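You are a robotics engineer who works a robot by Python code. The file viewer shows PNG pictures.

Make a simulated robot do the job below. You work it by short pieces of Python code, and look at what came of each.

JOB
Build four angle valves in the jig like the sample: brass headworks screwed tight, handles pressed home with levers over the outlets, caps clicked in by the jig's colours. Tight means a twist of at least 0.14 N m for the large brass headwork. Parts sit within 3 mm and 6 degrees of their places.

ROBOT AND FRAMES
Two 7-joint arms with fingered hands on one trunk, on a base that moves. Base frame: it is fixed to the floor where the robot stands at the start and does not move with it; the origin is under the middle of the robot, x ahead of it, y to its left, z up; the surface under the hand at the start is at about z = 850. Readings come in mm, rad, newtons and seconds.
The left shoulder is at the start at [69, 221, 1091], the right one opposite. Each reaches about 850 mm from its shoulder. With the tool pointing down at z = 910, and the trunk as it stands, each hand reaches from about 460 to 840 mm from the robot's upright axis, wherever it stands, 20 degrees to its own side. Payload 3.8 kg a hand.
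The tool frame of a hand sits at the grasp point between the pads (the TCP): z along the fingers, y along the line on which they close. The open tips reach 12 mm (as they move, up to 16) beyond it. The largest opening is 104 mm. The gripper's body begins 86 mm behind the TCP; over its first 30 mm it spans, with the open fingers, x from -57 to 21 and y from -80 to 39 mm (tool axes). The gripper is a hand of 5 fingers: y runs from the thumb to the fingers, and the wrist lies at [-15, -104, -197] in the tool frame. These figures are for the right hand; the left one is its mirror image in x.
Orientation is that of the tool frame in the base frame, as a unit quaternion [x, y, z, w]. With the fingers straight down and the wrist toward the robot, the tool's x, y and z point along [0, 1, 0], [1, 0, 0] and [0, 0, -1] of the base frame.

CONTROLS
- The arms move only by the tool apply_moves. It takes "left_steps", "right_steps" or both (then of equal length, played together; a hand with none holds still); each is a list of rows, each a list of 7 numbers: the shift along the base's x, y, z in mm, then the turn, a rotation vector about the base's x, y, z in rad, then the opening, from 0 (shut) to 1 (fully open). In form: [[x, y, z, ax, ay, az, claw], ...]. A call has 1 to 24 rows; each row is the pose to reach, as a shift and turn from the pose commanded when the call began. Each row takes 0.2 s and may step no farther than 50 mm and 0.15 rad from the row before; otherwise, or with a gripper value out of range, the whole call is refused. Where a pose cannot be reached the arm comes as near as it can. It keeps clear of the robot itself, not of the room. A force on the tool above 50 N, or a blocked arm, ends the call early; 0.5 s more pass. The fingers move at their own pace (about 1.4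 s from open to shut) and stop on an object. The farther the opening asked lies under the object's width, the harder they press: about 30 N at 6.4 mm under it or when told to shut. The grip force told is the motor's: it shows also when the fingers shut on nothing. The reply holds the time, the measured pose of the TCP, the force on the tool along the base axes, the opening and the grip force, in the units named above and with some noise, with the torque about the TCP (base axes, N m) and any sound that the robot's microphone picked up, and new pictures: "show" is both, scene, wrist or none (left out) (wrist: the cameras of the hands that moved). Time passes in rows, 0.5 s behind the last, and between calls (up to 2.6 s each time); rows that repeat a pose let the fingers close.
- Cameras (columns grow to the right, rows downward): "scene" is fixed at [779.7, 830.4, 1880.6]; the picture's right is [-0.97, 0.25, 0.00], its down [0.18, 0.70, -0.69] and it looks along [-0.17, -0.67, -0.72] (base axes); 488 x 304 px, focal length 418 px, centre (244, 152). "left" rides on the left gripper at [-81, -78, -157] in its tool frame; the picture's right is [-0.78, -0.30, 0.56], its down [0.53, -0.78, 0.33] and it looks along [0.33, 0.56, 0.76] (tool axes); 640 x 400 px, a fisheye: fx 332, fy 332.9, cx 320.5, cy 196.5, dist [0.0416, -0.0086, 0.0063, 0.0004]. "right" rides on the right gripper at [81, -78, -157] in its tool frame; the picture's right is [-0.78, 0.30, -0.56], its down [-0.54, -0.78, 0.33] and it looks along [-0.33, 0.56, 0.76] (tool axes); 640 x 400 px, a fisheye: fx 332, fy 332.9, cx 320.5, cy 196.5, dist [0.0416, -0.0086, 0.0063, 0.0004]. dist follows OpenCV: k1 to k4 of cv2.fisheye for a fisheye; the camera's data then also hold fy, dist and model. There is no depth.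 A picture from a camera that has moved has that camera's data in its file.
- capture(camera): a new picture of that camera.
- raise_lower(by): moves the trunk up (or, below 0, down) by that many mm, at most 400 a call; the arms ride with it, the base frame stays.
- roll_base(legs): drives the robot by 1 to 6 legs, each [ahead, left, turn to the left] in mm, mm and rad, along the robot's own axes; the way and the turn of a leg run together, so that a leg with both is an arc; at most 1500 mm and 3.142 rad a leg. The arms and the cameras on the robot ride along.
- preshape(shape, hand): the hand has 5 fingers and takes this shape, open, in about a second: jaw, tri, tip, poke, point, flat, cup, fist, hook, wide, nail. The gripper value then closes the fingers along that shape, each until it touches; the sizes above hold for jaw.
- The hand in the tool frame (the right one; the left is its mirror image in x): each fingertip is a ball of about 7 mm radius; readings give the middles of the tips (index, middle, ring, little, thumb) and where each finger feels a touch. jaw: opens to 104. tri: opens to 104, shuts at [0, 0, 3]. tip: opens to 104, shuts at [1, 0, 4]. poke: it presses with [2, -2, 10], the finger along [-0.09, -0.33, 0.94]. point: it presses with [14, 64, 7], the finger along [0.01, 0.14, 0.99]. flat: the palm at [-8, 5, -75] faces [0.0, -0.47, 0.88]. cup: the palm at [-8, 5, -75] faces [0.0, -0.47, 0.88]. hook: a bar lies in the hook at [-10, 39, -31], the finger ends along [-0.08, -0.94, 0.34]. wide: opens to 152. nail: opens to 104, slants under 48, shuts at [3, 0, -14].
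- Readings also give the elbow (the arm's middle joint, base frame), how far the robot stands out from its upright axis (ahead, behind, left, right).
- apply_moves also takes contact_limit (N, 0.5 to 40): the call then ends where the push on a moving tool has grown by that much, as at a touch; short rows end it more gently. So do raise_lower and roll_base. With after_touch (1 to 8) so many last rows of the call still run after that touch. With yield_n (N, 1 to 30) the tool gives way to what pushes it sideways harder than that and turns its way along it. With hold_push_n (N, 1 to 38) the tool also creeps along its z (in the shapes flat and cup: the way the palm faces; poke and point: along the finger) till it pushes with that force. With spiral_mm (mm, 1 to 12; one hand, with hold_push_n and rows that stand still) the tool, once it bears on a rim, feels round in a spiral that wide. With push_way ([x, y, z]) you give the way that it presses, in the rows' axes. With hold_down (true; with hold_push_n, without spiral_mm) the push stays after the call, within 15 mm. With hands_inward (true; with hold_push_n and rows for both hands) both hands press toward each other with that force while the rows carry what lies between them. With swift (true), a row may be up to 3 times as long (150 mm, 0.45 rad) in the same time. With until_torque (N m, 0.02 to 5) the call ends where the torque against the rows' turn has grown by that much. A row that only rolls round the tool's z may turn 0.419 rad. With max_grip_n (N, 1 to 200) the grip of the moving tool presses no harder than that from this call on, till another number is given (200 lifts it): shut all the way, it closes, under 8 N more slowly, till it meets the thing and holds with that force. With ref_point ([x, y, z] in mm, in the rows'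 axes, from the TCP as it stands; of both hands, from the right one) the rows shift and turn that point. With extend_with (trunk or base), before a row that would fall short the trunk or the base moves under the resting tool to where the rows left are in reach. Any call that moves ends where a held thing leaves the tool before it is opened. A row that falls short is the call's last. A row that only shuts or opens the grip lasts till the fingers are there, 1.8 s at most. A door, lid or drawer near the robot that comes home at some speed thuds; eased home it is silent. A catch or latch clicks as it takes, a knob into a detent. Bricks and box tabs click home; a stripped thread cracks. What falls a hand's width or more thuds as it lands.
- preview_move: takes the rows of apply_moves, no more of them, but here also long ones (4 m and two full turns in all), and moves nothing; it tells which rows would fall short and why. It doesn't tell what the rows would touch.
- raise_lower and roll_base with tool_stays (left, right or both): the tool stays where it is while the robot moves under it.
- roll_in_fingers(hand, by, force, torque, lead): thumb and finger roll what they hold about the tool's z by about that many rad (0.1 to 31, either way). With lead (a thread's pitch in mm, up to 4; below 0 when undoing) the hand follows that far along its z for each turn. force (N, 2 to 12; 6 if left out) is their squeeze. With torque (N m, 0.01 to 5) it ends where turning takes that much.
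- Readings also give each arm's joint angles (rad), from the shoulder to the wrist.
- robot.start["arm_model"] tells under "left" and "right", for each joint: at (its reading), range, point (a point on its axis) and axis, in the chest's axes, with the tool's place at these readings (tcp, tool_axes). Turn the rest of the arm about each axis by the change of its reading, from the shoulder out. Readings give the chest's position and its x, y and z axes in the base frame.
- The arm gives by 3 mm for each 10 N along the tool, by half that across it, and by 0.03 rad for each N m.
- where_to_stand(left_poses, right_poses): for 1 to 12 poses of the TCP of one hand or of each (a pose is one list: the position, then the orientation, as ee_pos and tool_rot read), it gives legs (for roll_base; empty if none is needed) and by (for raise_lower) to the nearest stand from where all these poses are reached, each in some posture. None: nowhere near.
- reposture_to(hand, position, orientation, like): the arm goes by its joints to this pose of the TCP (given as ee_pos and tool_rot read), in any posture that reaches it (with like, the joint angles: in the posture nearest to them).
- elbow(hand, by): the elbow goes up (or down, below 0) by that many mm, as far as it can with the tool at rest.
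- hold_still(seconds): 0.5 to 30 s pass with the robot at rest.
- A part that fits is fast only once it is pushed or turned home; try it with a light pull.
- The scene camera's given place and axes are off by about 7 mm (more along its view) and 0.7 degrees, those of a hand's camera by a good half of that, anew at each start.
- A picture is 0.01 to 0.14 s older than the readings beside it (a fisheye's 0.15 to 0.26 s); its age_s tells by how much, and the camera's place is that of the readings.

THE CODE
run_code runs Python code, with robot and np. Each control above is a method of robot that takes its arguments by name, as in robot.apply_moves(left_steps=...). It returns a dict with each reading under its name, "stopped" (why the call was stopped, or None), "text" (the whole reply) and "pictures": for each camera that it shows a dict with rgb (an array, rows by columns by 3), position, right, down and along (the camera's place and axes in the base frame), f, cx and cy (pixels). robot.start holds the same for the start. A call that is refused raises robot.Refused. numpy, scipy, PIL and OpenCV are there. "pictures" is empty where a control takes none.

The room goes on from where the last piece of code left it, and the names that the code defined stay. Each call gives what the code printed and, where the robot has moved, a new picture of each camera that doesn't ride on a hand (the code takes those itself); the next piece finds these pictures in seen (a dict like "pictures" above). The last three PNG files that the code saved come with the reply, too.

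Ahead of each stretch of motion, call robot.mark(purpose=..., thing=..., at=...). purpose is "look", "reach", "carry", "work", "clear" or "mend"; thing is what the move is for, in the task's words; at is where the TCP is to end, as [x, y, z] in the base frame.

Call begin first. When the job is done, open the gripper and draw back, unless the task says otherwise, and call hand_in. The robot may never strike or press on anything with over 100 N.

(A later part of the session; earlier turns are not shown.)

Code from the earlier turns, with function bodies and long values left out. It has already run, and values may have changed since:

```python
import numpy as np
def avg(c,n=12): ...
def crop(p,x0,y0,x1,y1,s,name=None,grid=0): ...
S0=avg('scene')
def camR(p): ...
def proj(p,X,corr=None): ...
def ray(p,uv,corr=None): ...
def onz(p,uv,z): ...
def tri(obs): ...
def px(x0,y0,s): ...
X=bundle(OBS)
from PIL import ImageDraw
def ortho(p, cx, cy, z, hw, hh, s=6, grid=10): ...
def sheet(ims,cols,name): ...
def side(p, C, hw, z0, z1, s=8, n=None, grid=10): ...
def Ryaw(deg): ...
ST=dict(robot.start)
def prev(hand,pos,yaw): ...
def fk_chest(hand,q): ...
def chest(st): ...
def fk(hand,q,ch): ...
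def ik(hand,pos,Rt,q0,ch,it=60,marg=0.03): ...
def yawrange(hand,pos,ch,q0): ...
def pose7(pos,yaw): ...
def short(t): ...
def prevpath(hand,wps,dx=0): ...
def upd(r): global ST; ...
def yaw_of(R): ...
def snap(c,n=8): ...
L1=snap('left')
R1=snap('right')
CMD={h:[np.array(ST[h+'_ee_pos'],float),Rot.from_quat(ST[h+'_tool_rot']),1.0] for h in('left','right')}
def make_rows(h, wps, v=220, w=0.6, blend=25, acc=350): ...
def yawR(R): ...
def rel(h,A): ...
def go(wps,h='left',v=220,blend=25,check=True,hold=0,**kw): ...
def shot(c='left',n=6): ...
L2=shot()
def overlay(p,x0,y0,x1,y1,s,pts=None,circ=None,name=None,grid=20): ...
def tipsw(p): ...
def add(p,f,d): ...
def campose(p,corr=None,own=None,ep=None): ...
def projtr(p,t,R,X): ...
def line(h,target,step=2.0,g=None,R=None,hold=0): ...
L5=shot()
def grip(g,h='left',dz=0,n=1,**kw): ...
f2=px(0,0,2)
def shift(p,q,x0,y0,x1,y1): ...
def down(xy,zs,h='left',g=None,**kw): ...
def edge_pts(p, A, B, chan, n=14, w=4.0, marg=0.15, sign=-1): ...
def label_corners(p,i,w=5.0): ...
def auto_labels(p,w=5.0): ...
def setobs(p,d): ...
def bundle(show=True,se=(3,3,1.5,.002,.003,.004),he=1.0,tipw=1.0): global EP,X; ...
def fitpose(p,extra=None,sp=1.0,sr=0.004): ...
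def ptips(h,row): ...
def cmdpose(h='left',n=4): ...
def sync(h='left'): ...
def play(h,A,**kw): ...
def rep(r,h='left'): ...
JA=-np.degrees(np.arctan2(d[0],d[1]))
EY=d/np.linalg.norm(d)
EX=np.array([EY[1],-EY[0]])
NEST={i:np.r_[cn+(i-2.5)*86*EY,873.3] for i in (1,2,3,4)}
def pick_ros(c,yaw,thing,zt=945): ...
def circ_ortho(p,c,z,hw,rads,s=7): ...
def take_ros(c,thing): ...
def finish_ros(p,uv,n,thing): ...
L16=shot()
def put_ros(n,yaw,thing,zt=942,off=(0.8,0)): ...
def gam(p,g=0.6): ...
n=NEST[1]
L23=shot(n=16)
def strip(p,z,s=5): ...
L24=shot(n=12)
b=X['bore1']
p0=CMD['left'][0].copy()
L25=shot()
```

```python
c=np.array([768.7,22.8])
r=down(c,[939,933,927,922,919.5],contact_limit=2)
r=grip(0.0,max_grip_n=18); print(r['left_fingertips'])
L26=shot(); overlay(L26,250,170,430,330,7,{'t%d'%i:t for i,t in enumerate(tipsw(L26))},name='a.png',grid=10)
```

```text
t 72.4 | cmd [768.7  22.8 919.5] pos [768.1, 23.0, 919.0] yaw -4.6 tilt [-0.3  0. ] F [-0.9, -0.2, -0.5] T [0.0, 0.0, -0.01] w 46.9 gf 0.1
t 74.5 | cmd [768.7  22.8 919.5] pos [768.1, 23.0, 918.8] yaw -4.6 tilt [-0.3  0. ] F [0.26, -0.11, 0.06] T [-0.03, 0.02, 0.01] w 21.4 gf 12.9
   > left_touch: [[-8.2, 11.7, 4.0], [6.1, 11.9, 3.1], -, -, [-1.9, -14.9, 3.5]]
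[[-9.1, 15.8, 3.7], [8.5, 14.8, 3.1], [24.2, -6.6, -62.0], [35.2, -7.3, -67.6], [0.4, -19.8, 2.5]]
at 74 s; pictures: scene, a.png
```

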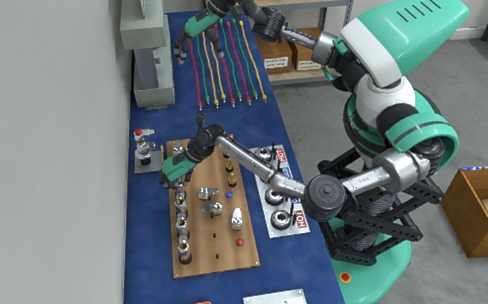

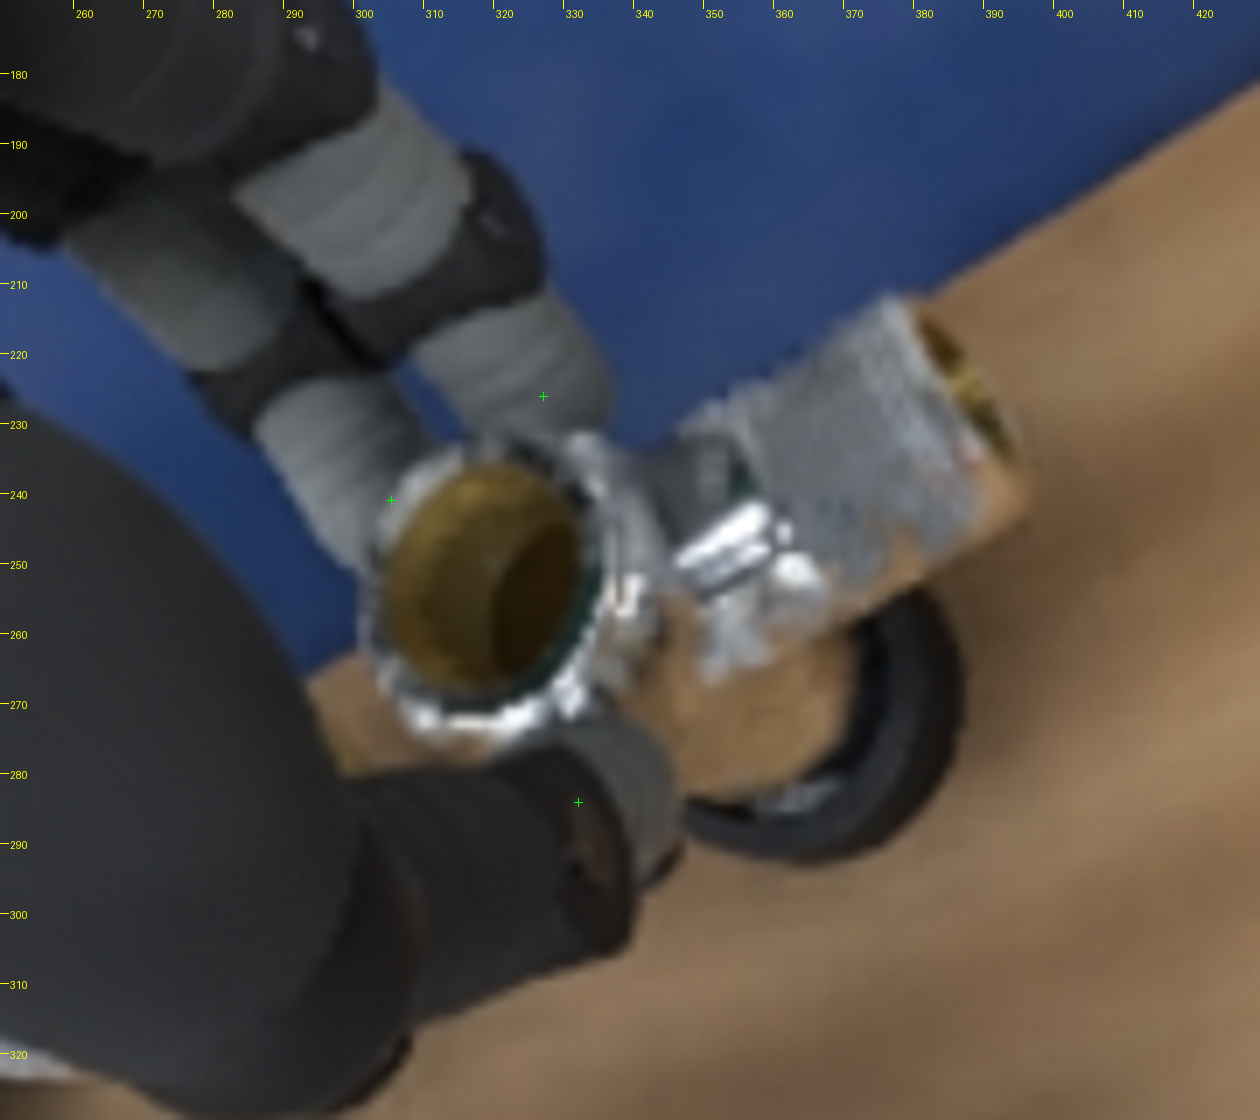

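```python
n=NEST[1]; p0=CMD['left'][0].copy()
robot.mark(purpose='carry',thing='valve body for the right valve',at=[n[0],n[1],920])
r=down(p0,[921.5,926,932,939]); 
L27=shot(); print(shift(L26,L27,302,232,340,272),shift(L26,L27,355,212,392,250))
assert r['left_grip_width']>17
r=go([([p0[0],p0[1],992],None,None),([n[0],n[1],992],JA-90,None),([n[0],n[1],953],JA-90,None)],v=190,blend=20,hold=2)
L28=shot(n=12); setobs(L28,auto_labels(L28)); fitpose(L28)
overlay(L28,270,170,450,330,7,None,[(n+[0,0,10],13.5),(n+[0,0,2],30)],name='a.png',grid=10)
```

```text
t 75.8 | cmd [768.7  22.8 939. ] pos [768.4, 23.1, 938.7] yaw -4.6 tilt [-0.3  0. ] F [0.5, -0.2, -0.9] T [0.0, 0.02, -0.02] w 19.4 gf 17.8
   > left_touch: [[-7.9, 12.2, 4.5], [5.5, 11.6, 4.4], -, -, [-0.5, -15.6, 2.6]]
[ 0.23 -0.28] [0.52 1.21]
t 80.2 | cmd [480.2 -72.9 953. ] pos [479.7, -74.6, 952.9] yaw -94.1 tilt [ 0.2 -0. ] F [0.32, -0.13, -1.9] T [-0.02, -0.01, 0.0] w 18.8 gf 18.2
   > left_touch: [[-8.3, 12.4, 3.8], [6.1, 10.9, 4.1], -, -, [-1.2, -15.0, 3.5]]
fitpose n 8 [ 0.17 -0.67 -0.85] [-0.18 -0.05 -0.03] rms 0.32
at 80 s; pictures: scene, a.png
```

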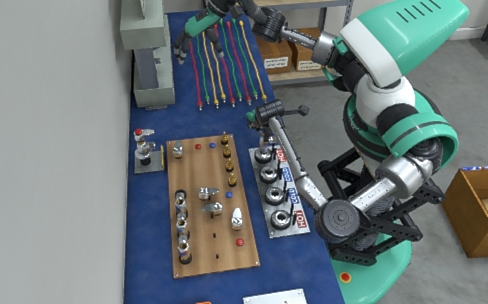

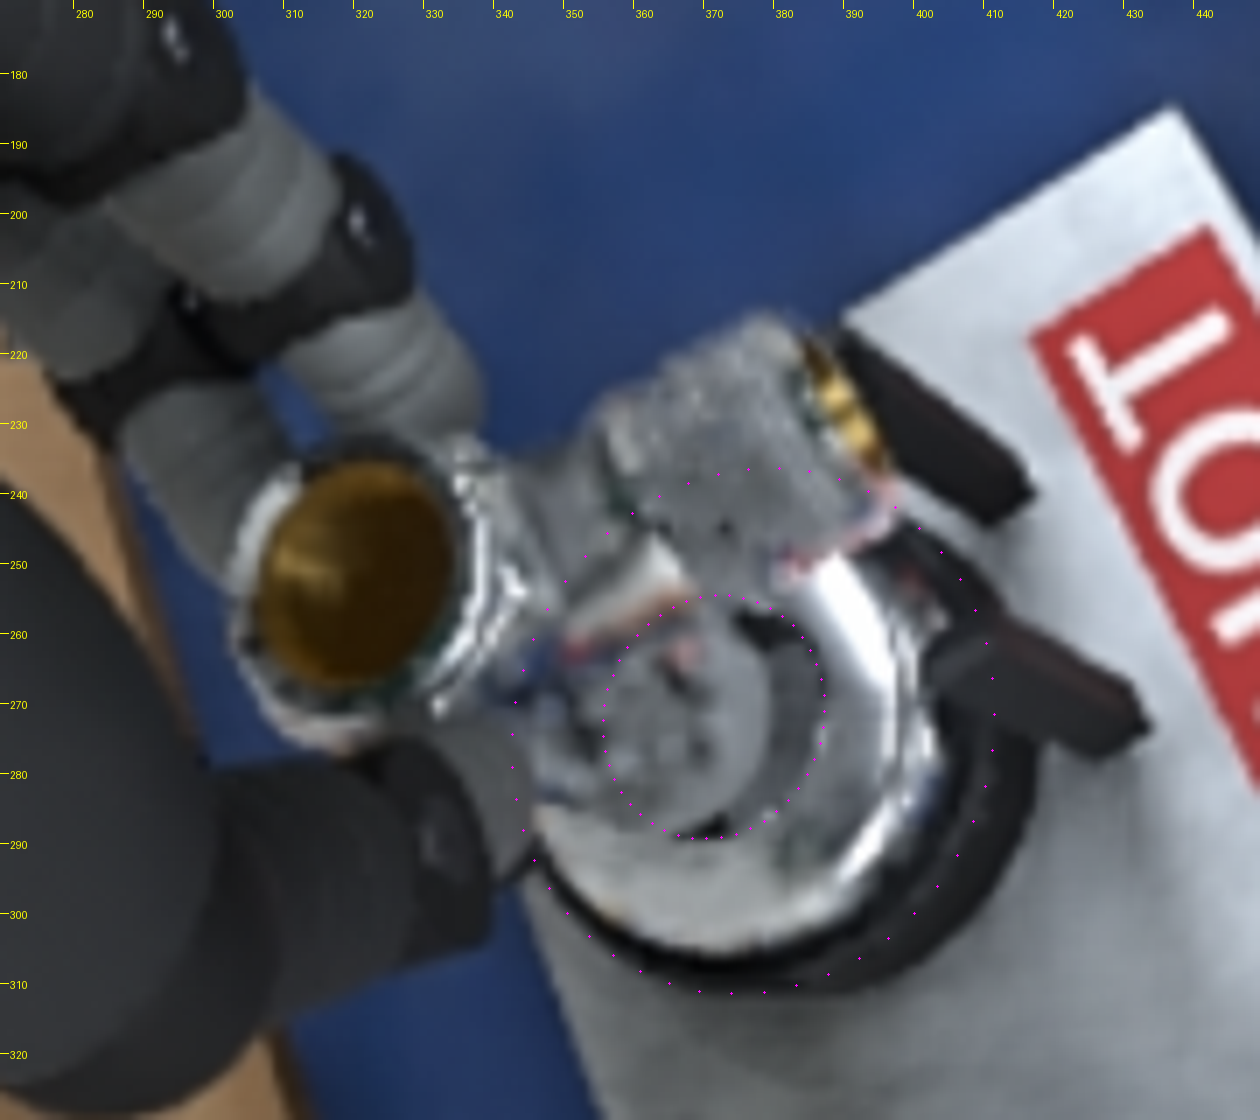

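```python
def ring3(C,rad,ax,n=40):
    ax=np.array(ax,float); ax/=np.linalg.norm(ax); u=np.cross(ax,[0.3,0.5,0.8]); u/=np.linalg.norm(u); v=np.cross(ax,u); a=np.linspace(0,2*np.pi,n,endpoint=False)
    return np.array(C)+rad*(np.cos(a)[:,None]*u+np.sin(a)[:,None]*v)
def draw(p,box,s,sets,name=None,g=1.0):
    x0,y0,x1,y1=box; im=crop(gam(p,g),x0,y0,x1,y1,s,None,10); d=ImageDraw.Draw(im)
    for Pp,col in sets:
        for uv in proj(p,np.atleast_2d(Pp)):
            u,v=(uv[0]-x0+0.5)*s,(uv[1]-y0+0.5)*s; d.ellipse([u-1.2,v-1.2,u+1.2,v+1.2],fill=col)
    if name: im.save(name)
    return im
MG=(255,0,255); GR=(0,255,0); CY=(0,255,255)
def body_sets(c,zb,odir):
    o=np.r_[odir,0]; C=np.array([c[0],c[1],zb])
    return [(ring3(C,12.3,[0,0,1]),GR),(ring3(C+[0,0,65.5],9.5,[0,0,1]),MG),(ring3(C+[0,0,46.8]+40*o,12,o),CY),(ring3(C+[0,0,46.8]+40*o,7,o),CY)]
fitpose(L26,[(X['bore1']-[0.5,0.5,0],(319.5,252.8))],sp=1,sr=0.002)
sheet([draw(L26,(295,205,405,300),9,body_sets([768.7,22.8],858.2,-EY),g=0.8),draw(L28,(295,205,405,300),9,body_sets(n,953-61.3,-EX),g=0.8)],1,'a.png')
```

```text
fitpose n 1 [1.44 1.13 1.33] [ 0.06 -0.07 -0.  ] rms 0.13
at 80 s; pictures: a.png
```

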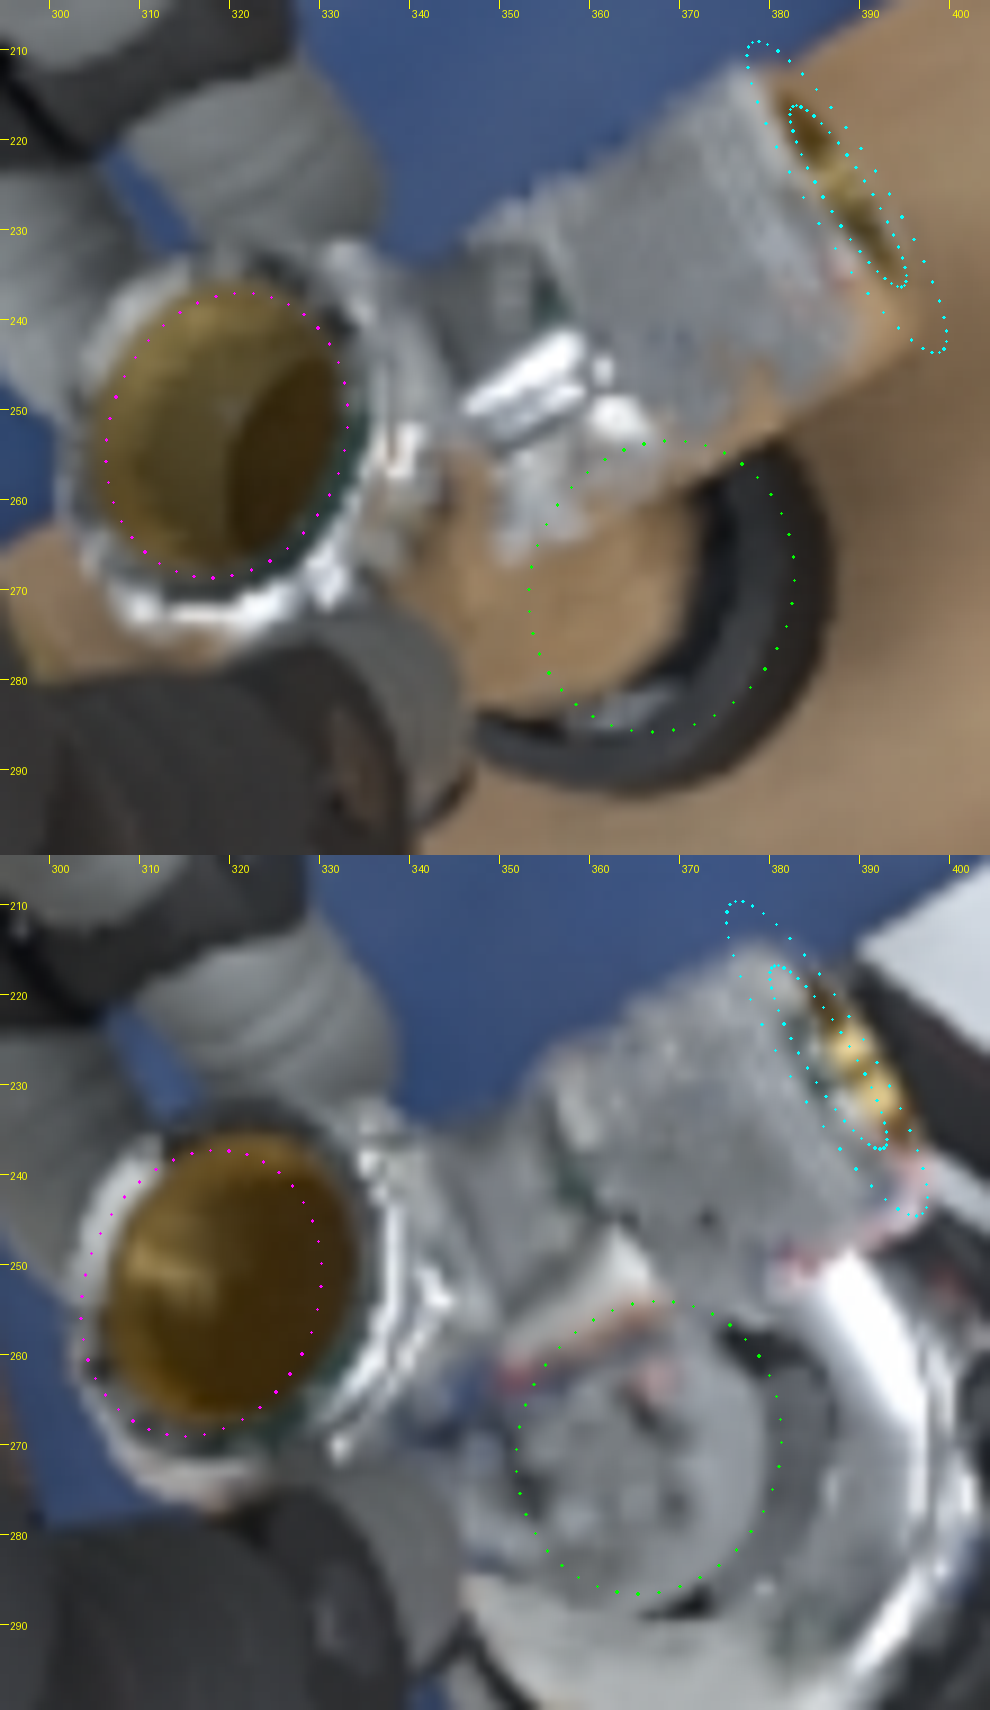

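```python
c=n[:2]+[-0.3,0]
r=down(c,list(np.arange(950,917,-2.5)),contact_limit=5)
L29=shot(n=12); setobs(L29,auto_labels(L29)); fitpose(L29)
draw(L29,(280,190,430,320),8,body_sets(n,CMD['left'][0][2]-61.3,-EX)+[(ring3(n+[0,0,10],13.5,[0,0,1]),MG)],'a.png',g=0.8)
```

```text
t 82.0 | cmd [479.5 -73.2 943.7] pos [479.8, -72.5, 944.0] yaw -94.1 tilt [ 0.2 -0. ] F [0.0, -0.1, -0.6] T [0.0, 0.01, -0.04] w 18.8 gf 18.0
   STOP stopped in row 6 (left hand): the force on the tool changed by as much as was asked; the commanded pose now lies on the row's line, as far along as the tool got
   > left_touch: [[-6.5, 12.1, 3.9], [6.2, 10.7, 4.2], -, -, [-0.4, -14.7, 2.2]]
fitpose n 8 [ 0.41 -0.38 -1.65] [-0.09 -0.09  0.05] rms 0.32
at 82 s; pictures: scene, a.png
```

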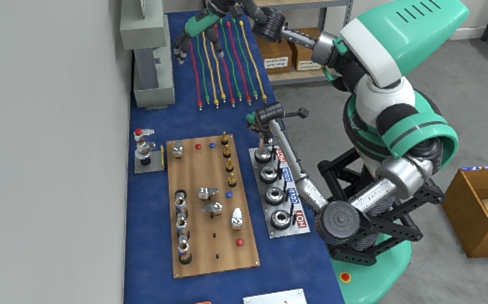

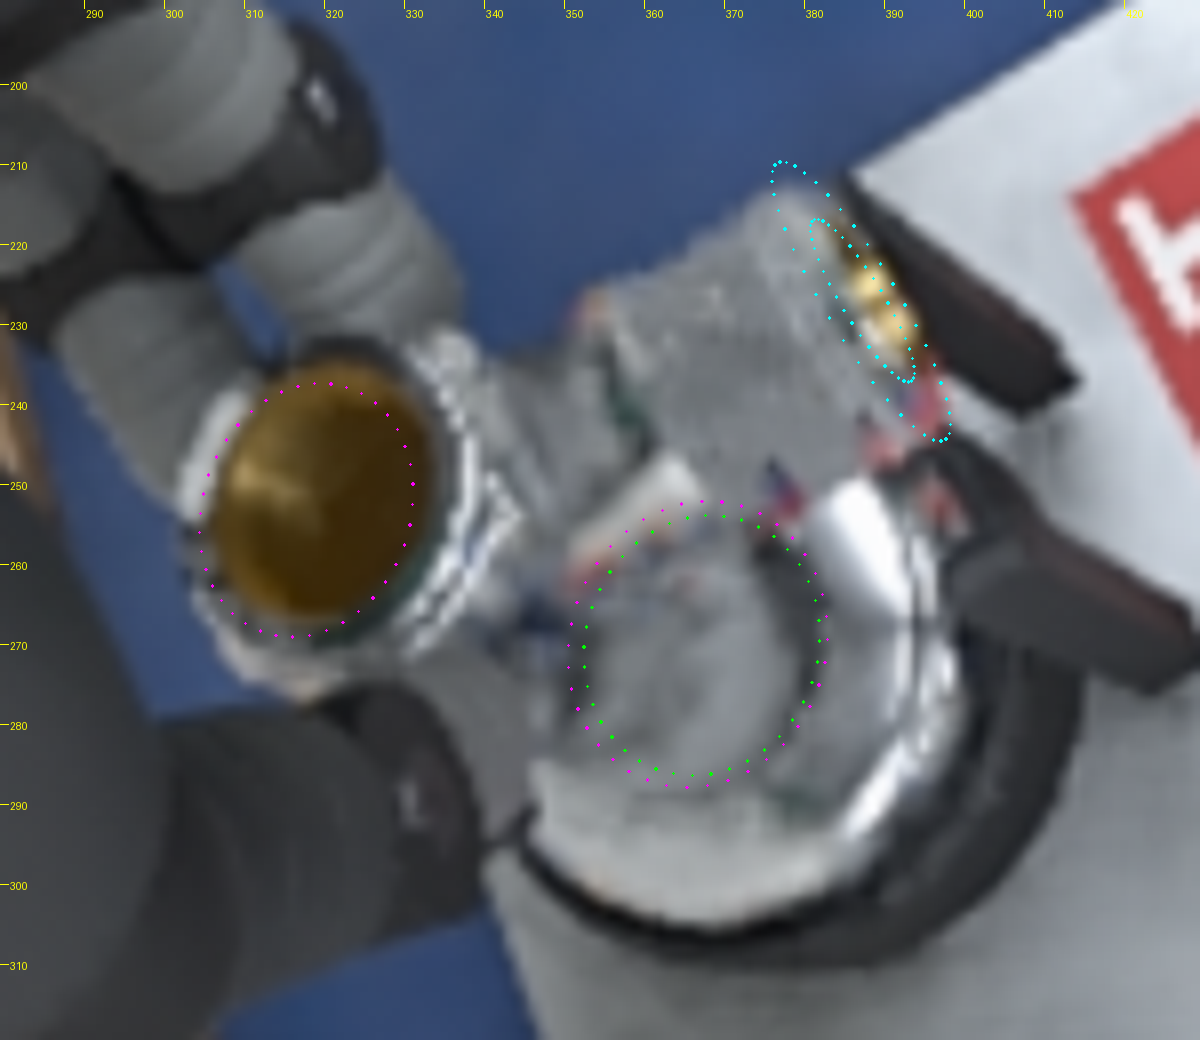

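```python
p0=CMD['left'][0].copy(); R=CMD['left'][1]; c=p0[:2]+[-1.7,-0.6]
A=[(p0+[-0.5,-0.2,0.7],R,0.0)]+[(np.r_[c,z],R,0.0) for z in [944.2,942.5,940.5,938,935.5,933,930.5,928,925.5,923,921,919,917]]
r=play('left',A,contact_limit=6)
L30=shot(n=12); setobs(L30,auto_labels(L30)); fitpose(L30)
draw(L30,(280,190,430,320),8,body_sets(n,CMD['left'][0][2]-61.3,-EX)+[(ring3(n+[0,0,10],13.5,[0,0,1]),MG)],'a.png',g=0.8)
```

```text
t 85.1 | cmd [477.8 -73.8 917. ] pos [478.0, -72.8, 918.6] yaw -94.2 tilt [ 0.3 -0.2] F [1.3, 0.5, 4.4] T [-0.03, 0.05, 0.02] w 18.8 gf 17.2
   > left_touch: [[-7.5, 12.6, 4.0], [6.2, 11.2, 4.1], -, -, [-0.5, -15.0, 3.3]]
fitpose n 8 [0.73 0.03 0.08] [-0.09 -0.17 -0.02] rms 0.38
at 85 s; pictures: scene, a.png
```

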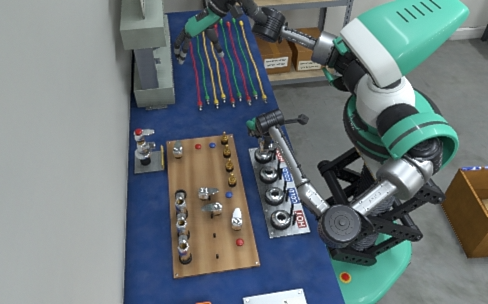

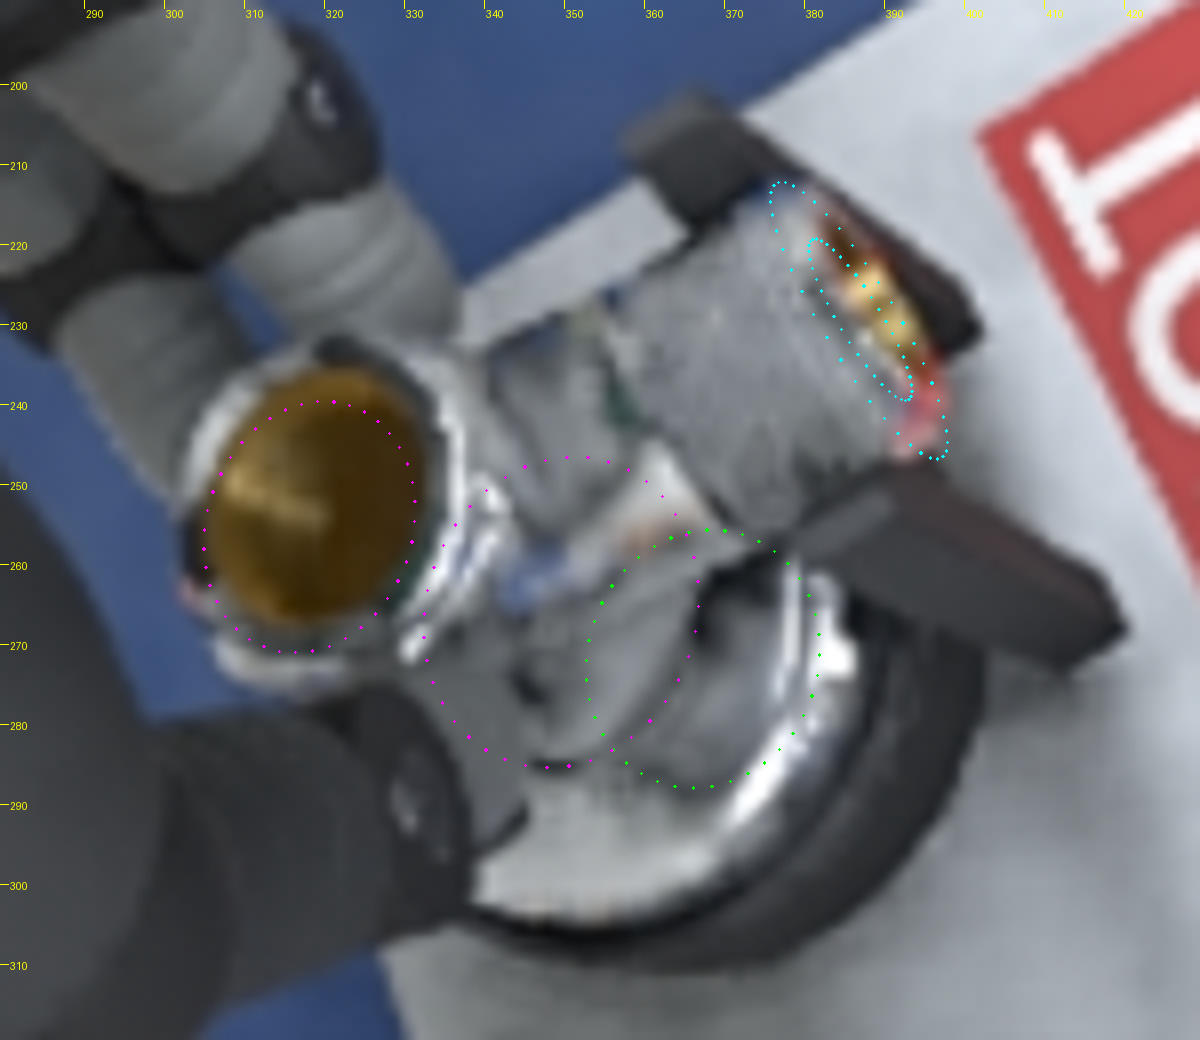

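```python
def release_body(n,thing):
    R=CMD['left'][1]; p0=np.array([n[0]-0.5,n[1],918.6])
    robot.mark(purpose='clear',thing=thing,at=[n[0],n[1],965])
    play('left',[(p0,R,0.0),(p0,R,0.42),(p0+[0,0,4],R,0.44),(p0+[0,0,14],R,0.46),(p0+[0,0,28],R,0.46),(p0+[1,0,40],R,0.46),(p0+[2,0,46],R,0.46)])
    q=shot(n=12); setobs(q,auto_labels(q)); fitpose(q)
    draw(q,(300,200,450,330),7,body_sets(n,858,-EX)[1:]+[(ring3(n+[0,0,10],13.5,[0,0,1]),GR),(ring3(n+[0,0,2],30,[0,0,1]),GR)],'a.png',g=0.8)
    return q
L31=release_body(NEST[1],'valve body for the right valve')
```

```text
t 87.9 | cmd [481.7 -72.9 964.6] pos [482.0, -73.9, 965.1] yaw -94.1 tilt [ 0.2 -0. ] F [0.8, -0.6, 0.2] T [0.02, 0.0, -0.03] w 47.3 gf 0.1
fitpose n 8 [ 1.32  0.   -2.26] [ 0.03 -0.31  0.  ] rms 0.35
at 88 s; pictures: scene, a.png
```

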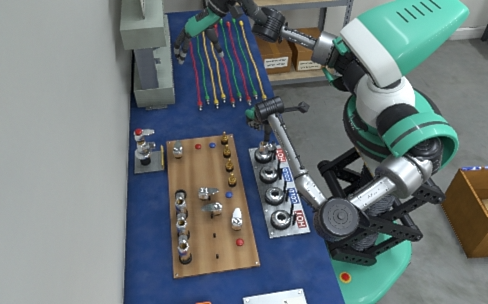

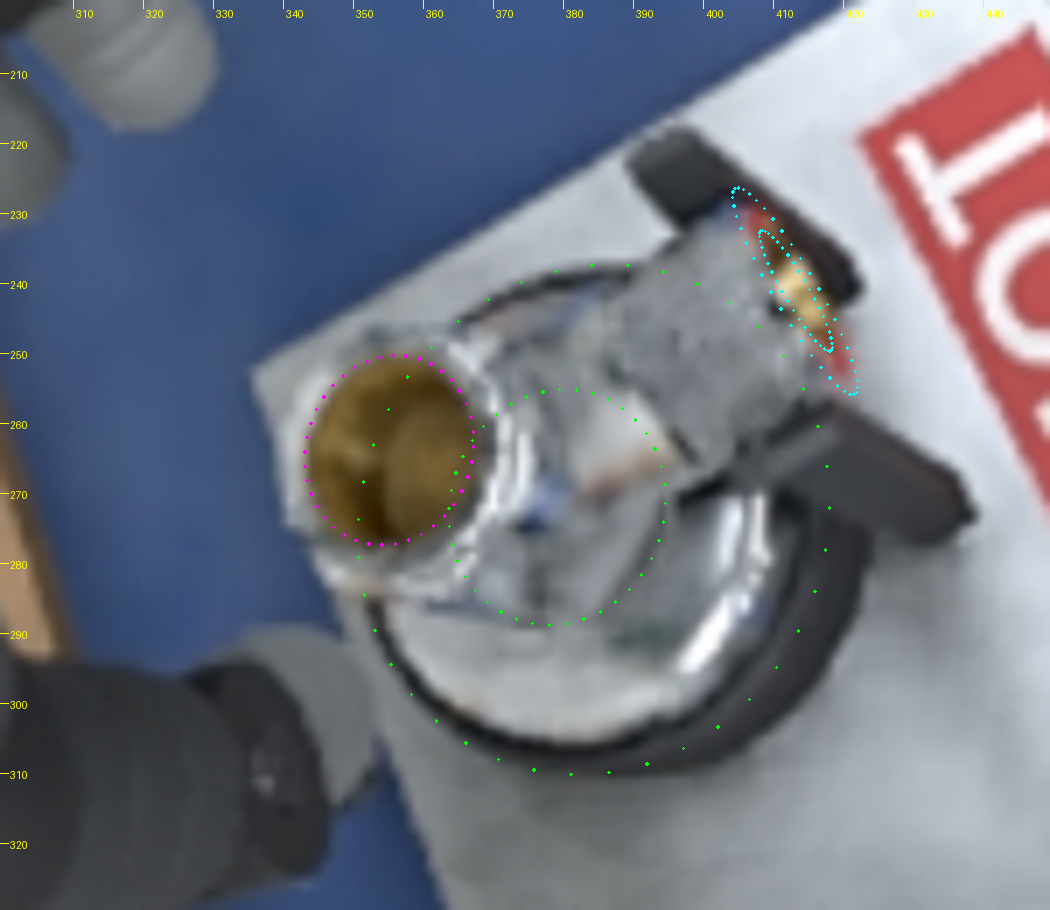

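```python
def fetch_body(i,thing):
    b=X['bore%d'%i]-[0.5,0.5,0]; p0=CMD['left'][0].copy()
    robot.mark(purpose='reach',thing=thing,at=[b[0],b[1],919.5])
    go([([p0[0]+20,p0[1],975],None,0.46),([b[0],b[1],975],JA,0.46),([b[0],b[1],943],JA,0.46)],v=200,blend=18)
    r=down(b,[939,933,927,922,919.5],contact_limit=2); assert not r['stopped']
    p=shot(); a=draw(p,(280,200,410,310),6,body_sets(b,858.2,-EY))
    r=grip(0.0,max_grip_n=18); assert 16<r['left_grip_width']<25
    return a
def bring_body(i,thing,off=(-2.2,-0.6)):
    n=NEST[i]; p0=CMD['left'][0].copy(); c=n[:2]+off
    robot.mark(purpose='carry',thing=thing,at=[n[0],n[1],920])
    r=down(p0,[921.5,926,932,940]); assert r['left_grip_width']>16
    r=go([([p0[0],p0[1],992],None,None),([c[0],c[1],992],JA-90,None),([c[0],c[1],953],JA-90,None)],v=190,blend=20)
    r=down(c,[951,948.5,946,943.5,941,938,935,932,929,926,923,921,919,917.3],contact_limit=6)
    q=shot(n=12); setobs(q,auto_labels(q)); fitpose(q)
    return q,draw(q,(280,190,430,320),7,body_sets(n,CMD['left'][0][2]-60.5,-EX)+[(ring3(n+[0,0,10],13.5,[0,0,1]),MG)],g=0.8)
a=fetch_body(2,'valve body for the third valve'); L32,b=bring_body(2,'valve body for the third valve'); a.save('a.png'); b.save('b.png')
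```

```text
t 92.0 | cmd [774.5  93.9 943. ] pos [774.8, 95.7, 943.3] yaw -4.4 tilt [-0.2  0. ] F [0.0, -0.1, 0.3] T [0.01, -0.02, -0.02] w 47.4 gf 0.1
t 93.4 | cmd [774.5  93.9 919.5] pos [775.4, 93.6, 920.0] yaw -4.5 tilt [-0.1 -0.1] F [-0.1, 0.2, 0.8] T [0.03, -0.04, 0.0] w 47.4 gf 0.0
t 95.0 | cmd [774.5  93.9 919.5] pos [775.4, 93.6, 920.0] yaw -4.5 tilt [-0.1 -0.1] F [-0.27, -0.29, 0.26] T [0.0, 0.0, -0.01] w 20.7 gf 13.1
   > left_touch: [[-7.3, 9.5, 3.5], [7.0, 11.4, 4.0], -, -, [1.2, -15.6, 2.3]]
t 96.3 | cmd [774.5  93.9 940. ] pos [774.7, 93.0, 940.6] yaw -4.5 tilt [-0.1 -0.1] F [0.4, 0.0, -0.9] T [-0.03, 0.02, 0.01] w 18.8 gf 18.4
   > left_touch: [[-7.6, 10.5, 3.1], [6.6, 11.7, 3.1], -, -, [1.2, -15.5, 3.2]]
t 100.5 | cmd [484.7  12.3 953. ] pos [483.8, 12.3, 953.2] yaw -94.4 tilt [-0.2  0.1] F [-1.3, -0.2, -1.9] T [-0.04, 0.0, -0.02] w 18.8 gf 18.3
   > left_touch: [[-7.2, 10.6, 3.8], [6.0, 12.6, 4.1], -, -, [0.5, -15.0, 2.0]]
t 103.6 | cmd [484.7  12.3 917.3] pos [484.3, 13.0, 919.6] yaw -94.2 tilt [-0.2  0.1] F [0.0, -1.3, 2.1] T [-0.03, -0.01, 0.08] w 18.7 gf 17.8
   > left_touch: [[-6.7, 12.0, 3.7], [7.4, 12.0, 4.5], -, -, [-0.8, -15.3, 1.8]]
fitpose n 12 [ 0.1  -0.   -1.16] [-0.05  0.01 -0.1 ] rms 0.26
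at 104 s; pictures: scene, a.png, b.png
```

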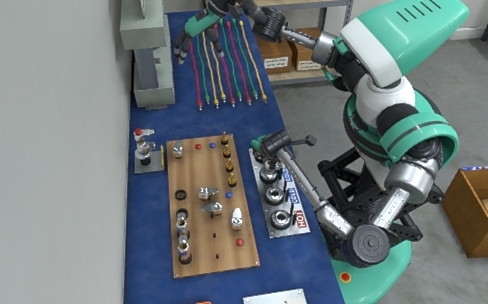

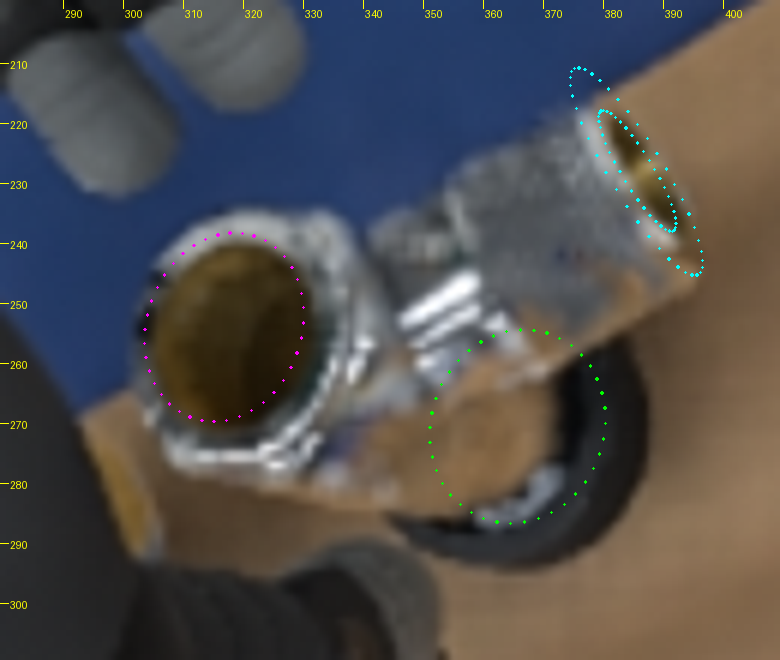

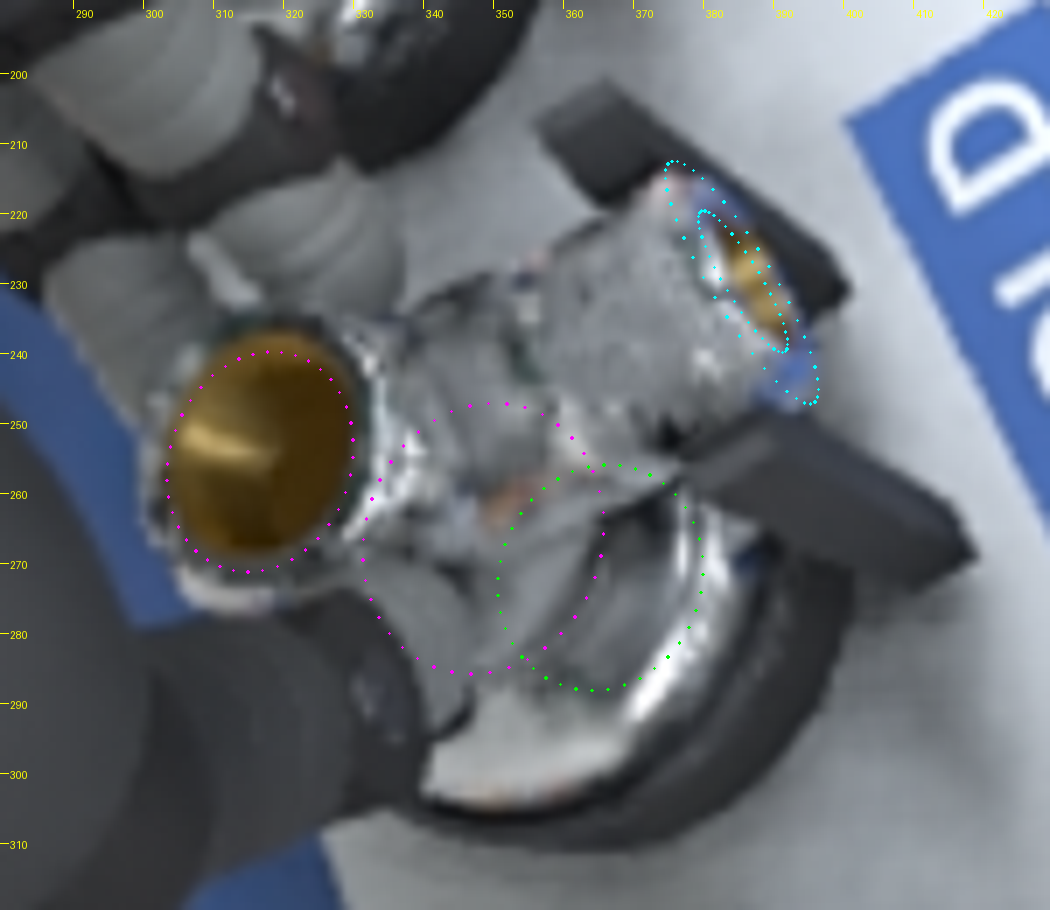

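```python
L33=release_body(NEST[2],'valve body for the third valve')
a=fetch_body(3,'valve body for the second valve'); L34,b=bring_body(3,'valve body for the second valve'); a.save('c.png'); b.save('b.png')
```

```text
t 106.3 | cmd [488.4  12.9 964.6] pos [489.5, 12.4, 965.5] yaw -94.4 tilt [-0.2  0.1] F [0.6, -0.7, 0.3] T [0.03, 0.01, -0.01] w 48.0 gf 0.1
fitpose n 12 [-0.17 -0.45 -1.19] [-0.09  0.05  0.  ] rms 0.17
t 110.4 | cmd [780.3 165.7 943. ] pos [781.5, 165.7, 943.3] yaw -4.5 tilt [ 0.2 -0.2] F [-0.2, -0.6, 0.8] T [0.0, 0.01, -0.02] w 47.8 gf 0.1
t 112.4 | cmd [780.3 165.7 919.5] pos [780.7, 166.7, 920.4] yaw -4.5 tilt [ 0.2 -0.2] F [0.9, 0.4, 0.0] T [0.03, 0.01, -0.05] w 47.8 gf 0.1
t 114.4 | cmd [780.3 165.7 919.5] pos [780.6, 166.6, 920.3] yaw -4.5 tilt [ 0.2 -0.2] F [0.03, 0.05, 0.19] T [-0.02, 0.02, 0.02] w 20.3 gf 12.7
   > left_touch: [[-8.6, 11.7, 3.9], [5.7, 12.7, 3.9], -, -, [-0.8, -13.9, 3.2]]
t 115.7 | cmd [780.3 165.7 940. ] pos [781.2, 165.8, 939.1] yaw -4.5 tilt [ 0.2 -0.2] F [0.4, 0.5, -1.5] T [-0.03, -0.02, -0.01] w 20.0 gf 17.4
   > left_touch: [[-7.1, 13.1, 3.4], [6.3, 11.9, 3.5], -, -, [-0.9, -13.3, 2.6]]
t 119.9 | cmd [491.4  98.  953. ] pos [490.9, 99.3, 954.2] yaw -94.2 tilt [0.  0.1] F [-0.9, 0.6, -0.6] T [0.02, -0.01, -0.03] w 19.6 gf 18.5
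   > left_touch: [[-7.9, 12.7, 4.1], [6.2, 11.6, 4.2], -, -, [-1.6, -14.3, 3.3]]
t 123.7 | cmd [492.   98.1 919.6] pos [493.4, 98.3, 920.7] yaw -94.2 tilt [0.  0.1] F [0.0, -1.1, 0.2] T [0.0, -0.03, -0.01] w 19.7 gf 18.3
   STOP stopped in row 14 (left hand): the force on the tool changed by as much as was asked; the commanded pose now lies on the row's line, as far along as the tool got
   > left_touch: [[-7.9, 11.6, 4.4], [5.9, 10.7, 5.3], -, -, [-0.8, -13.8, 2.9]]
fitpose n 14 [-0.05 -0.45  0.16] [-0.1   0.02 -0.09] rms 0.20
at 124 s; pictures: scene, a.png, c.png, b.png
```

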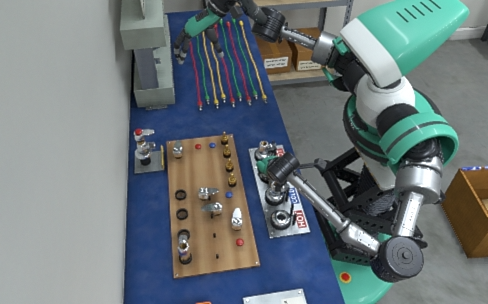

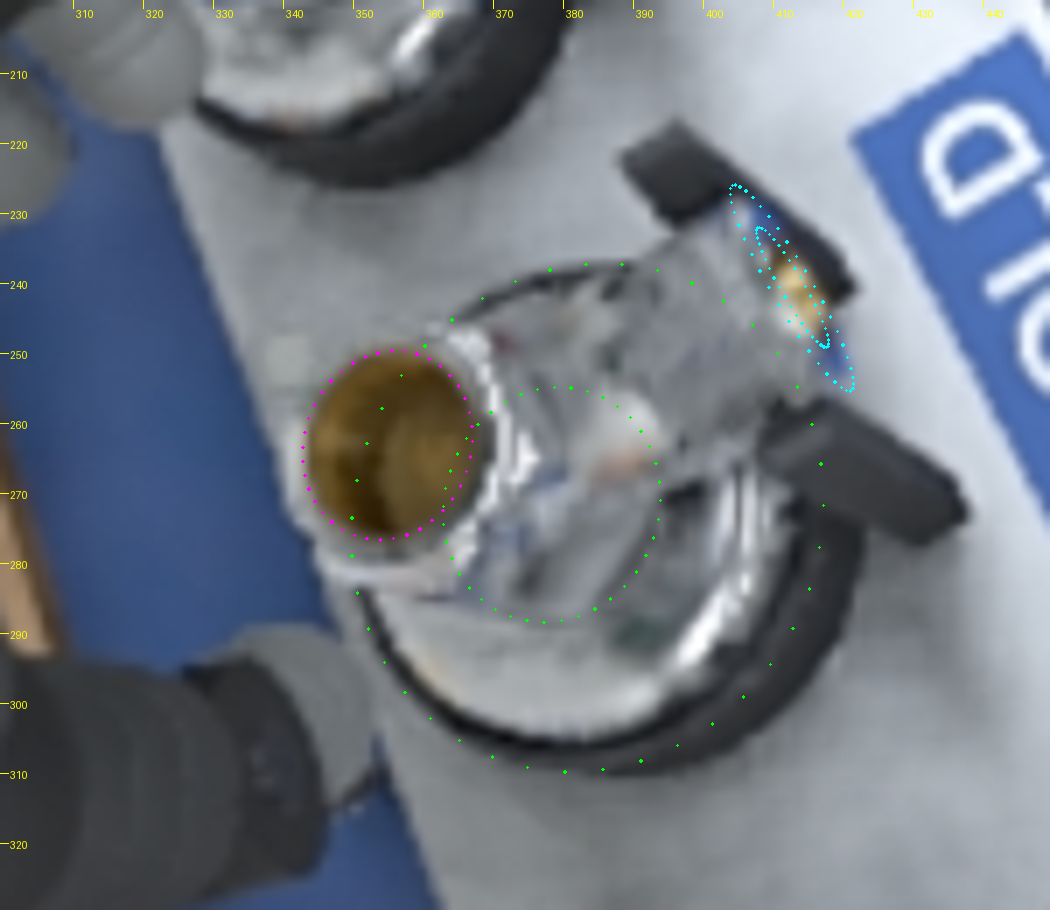

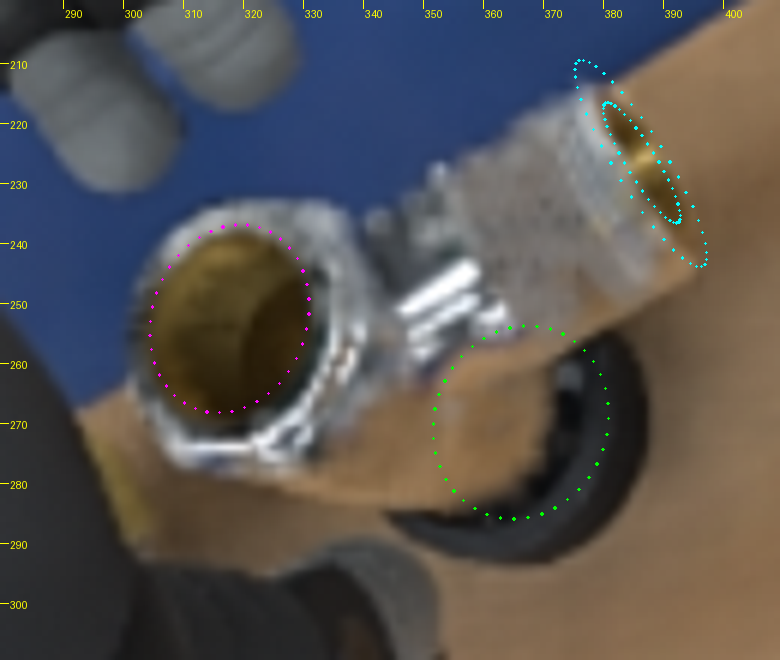

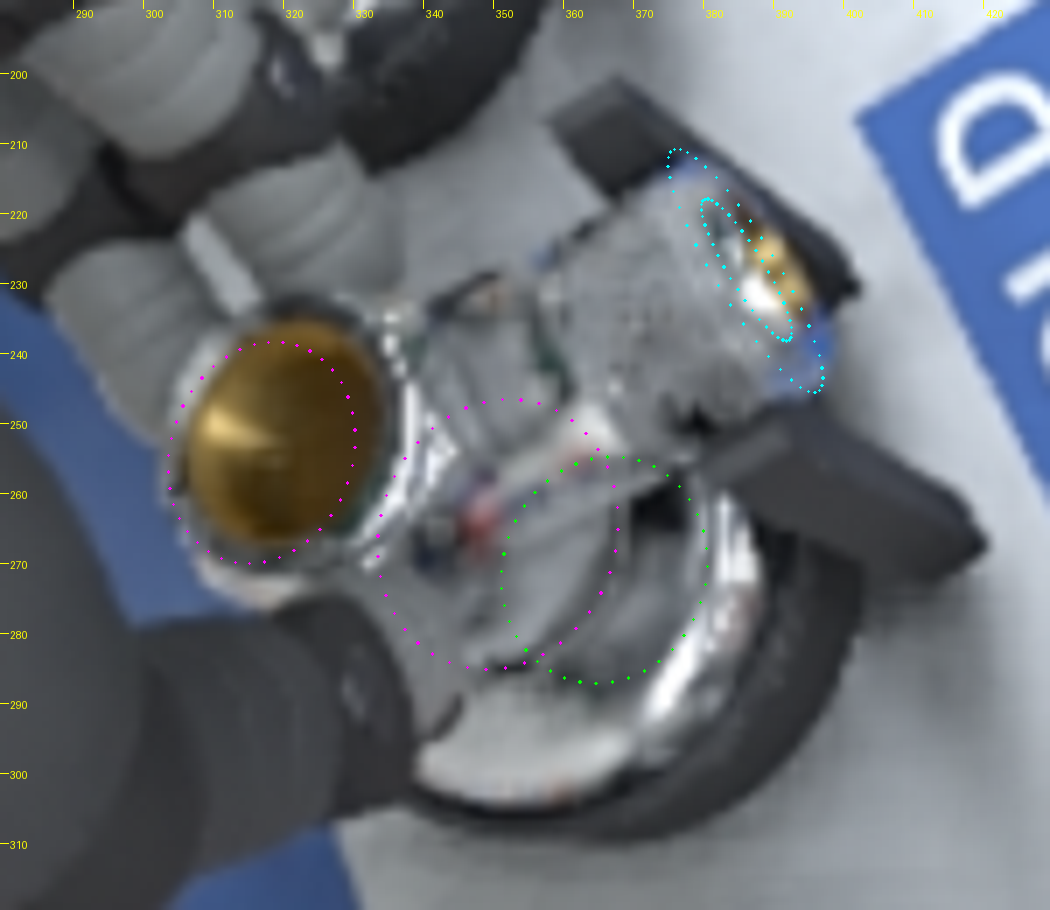

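```python
L35=release_body(NEST[3],'valve body for the second valve')
a=fetch_body(4,'valve body for the left valve'); L36,b=bring_body(4,'valve body for the left valve'); a.save('c.png'); b.save('b.png')
```

```text
t 126.6 | cmd [495.1  98.6 964.6] pos [494.9, 99.3, 964.9] yaw -94.2 tilt [0.  0.1] F [-0.2, -0.3, -0.6] T [0.0, 0.01, 0.02] w 46.8 gf 0.0
fitpose n 16 [ 0.42 -0.07  0.45] [-0.14 -0.13  0.06] rms 0.16
t 130.5 | cmd [785.9 237.4 943. ] pos [786.9, 236.3, 942.2] yaw -4.5 tilt [0.  0.2] F [0.1, 0.3, 0.8] T [0.01, 0.01, 0.03] w 46.8 gf 0.1
t 131.9 | cmd [785.9 237.4 919.5] pos [787.0, 238.5, 918.9] yaw -4.5 tilt [0.  0.2] F [0.1, 0.0, -1.4] T [0.04, 0.03, 0.04] w 46.8 gf 0.1
t 133.5 | cmd [785.9 237.4 919.5] pos [786.9, 238.4, 918.9] yaw -4.5 tilt [0.  0.2] F [0.05, 0.04, 0.09] T [-0.04, -0.01, -0.01] w 20.6 gf 12.8
   > left_touch: [[-7.6, 13.1, 4.5], [6.0, 13.0, 3.8], -, -, [-1.7, -14.5, 2.7]]
t 134.8 | cmd [785.9 237.4 940. ] pos [785.5, 237.0, 940.3] yaw -4.5 tilt [0.  0.2] F [0.1, -0.3, -2.2] T [-0.01, -0.01, 0.0] w 19.1 gf 18.5
   > left_touch: [[-7.2, 13.3, 4.3], [6.1, 11.9, 4.0], -, -, [-1.4, -14.6, 3.2]]
t 139.1 | cmd [498.1 183.8 953. ] pos [498.2, 183.9, 953.2] yaw -94.5 tilt [0.  0.1] F [-0.4, -0.2, -2.1] T [-0.01, -0.04, 0.04] w 18.9 gf 17.6
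   > left_touch: [[-8.7, 13.2, 3.7], [5.4, 11.8, 5.0], -, -, [-0.9, -14.2, 3.3]]
t 142.3 | cmd [498.1 183.8 917.3] pos [498.2, 183.6, 920.1] yaw -94.2 tilt [0.1 0.2] F [1.6, 1.7, 3.1] T [0.01, -0.03, -0.01] w 19.1 gf 18.0
   > left_touch: [[-6.7, 11.6, 3.6], [6.4, 12.5, 4.1], -, -, [-0.1, -13.6, 3.7]]
fitpose n 14 [ 0.58  0.26 -0.22] [-0.   -0.08  0.01] rms 0.18
at 142 s; pictures: scene, a.png, c.png, b.png
```

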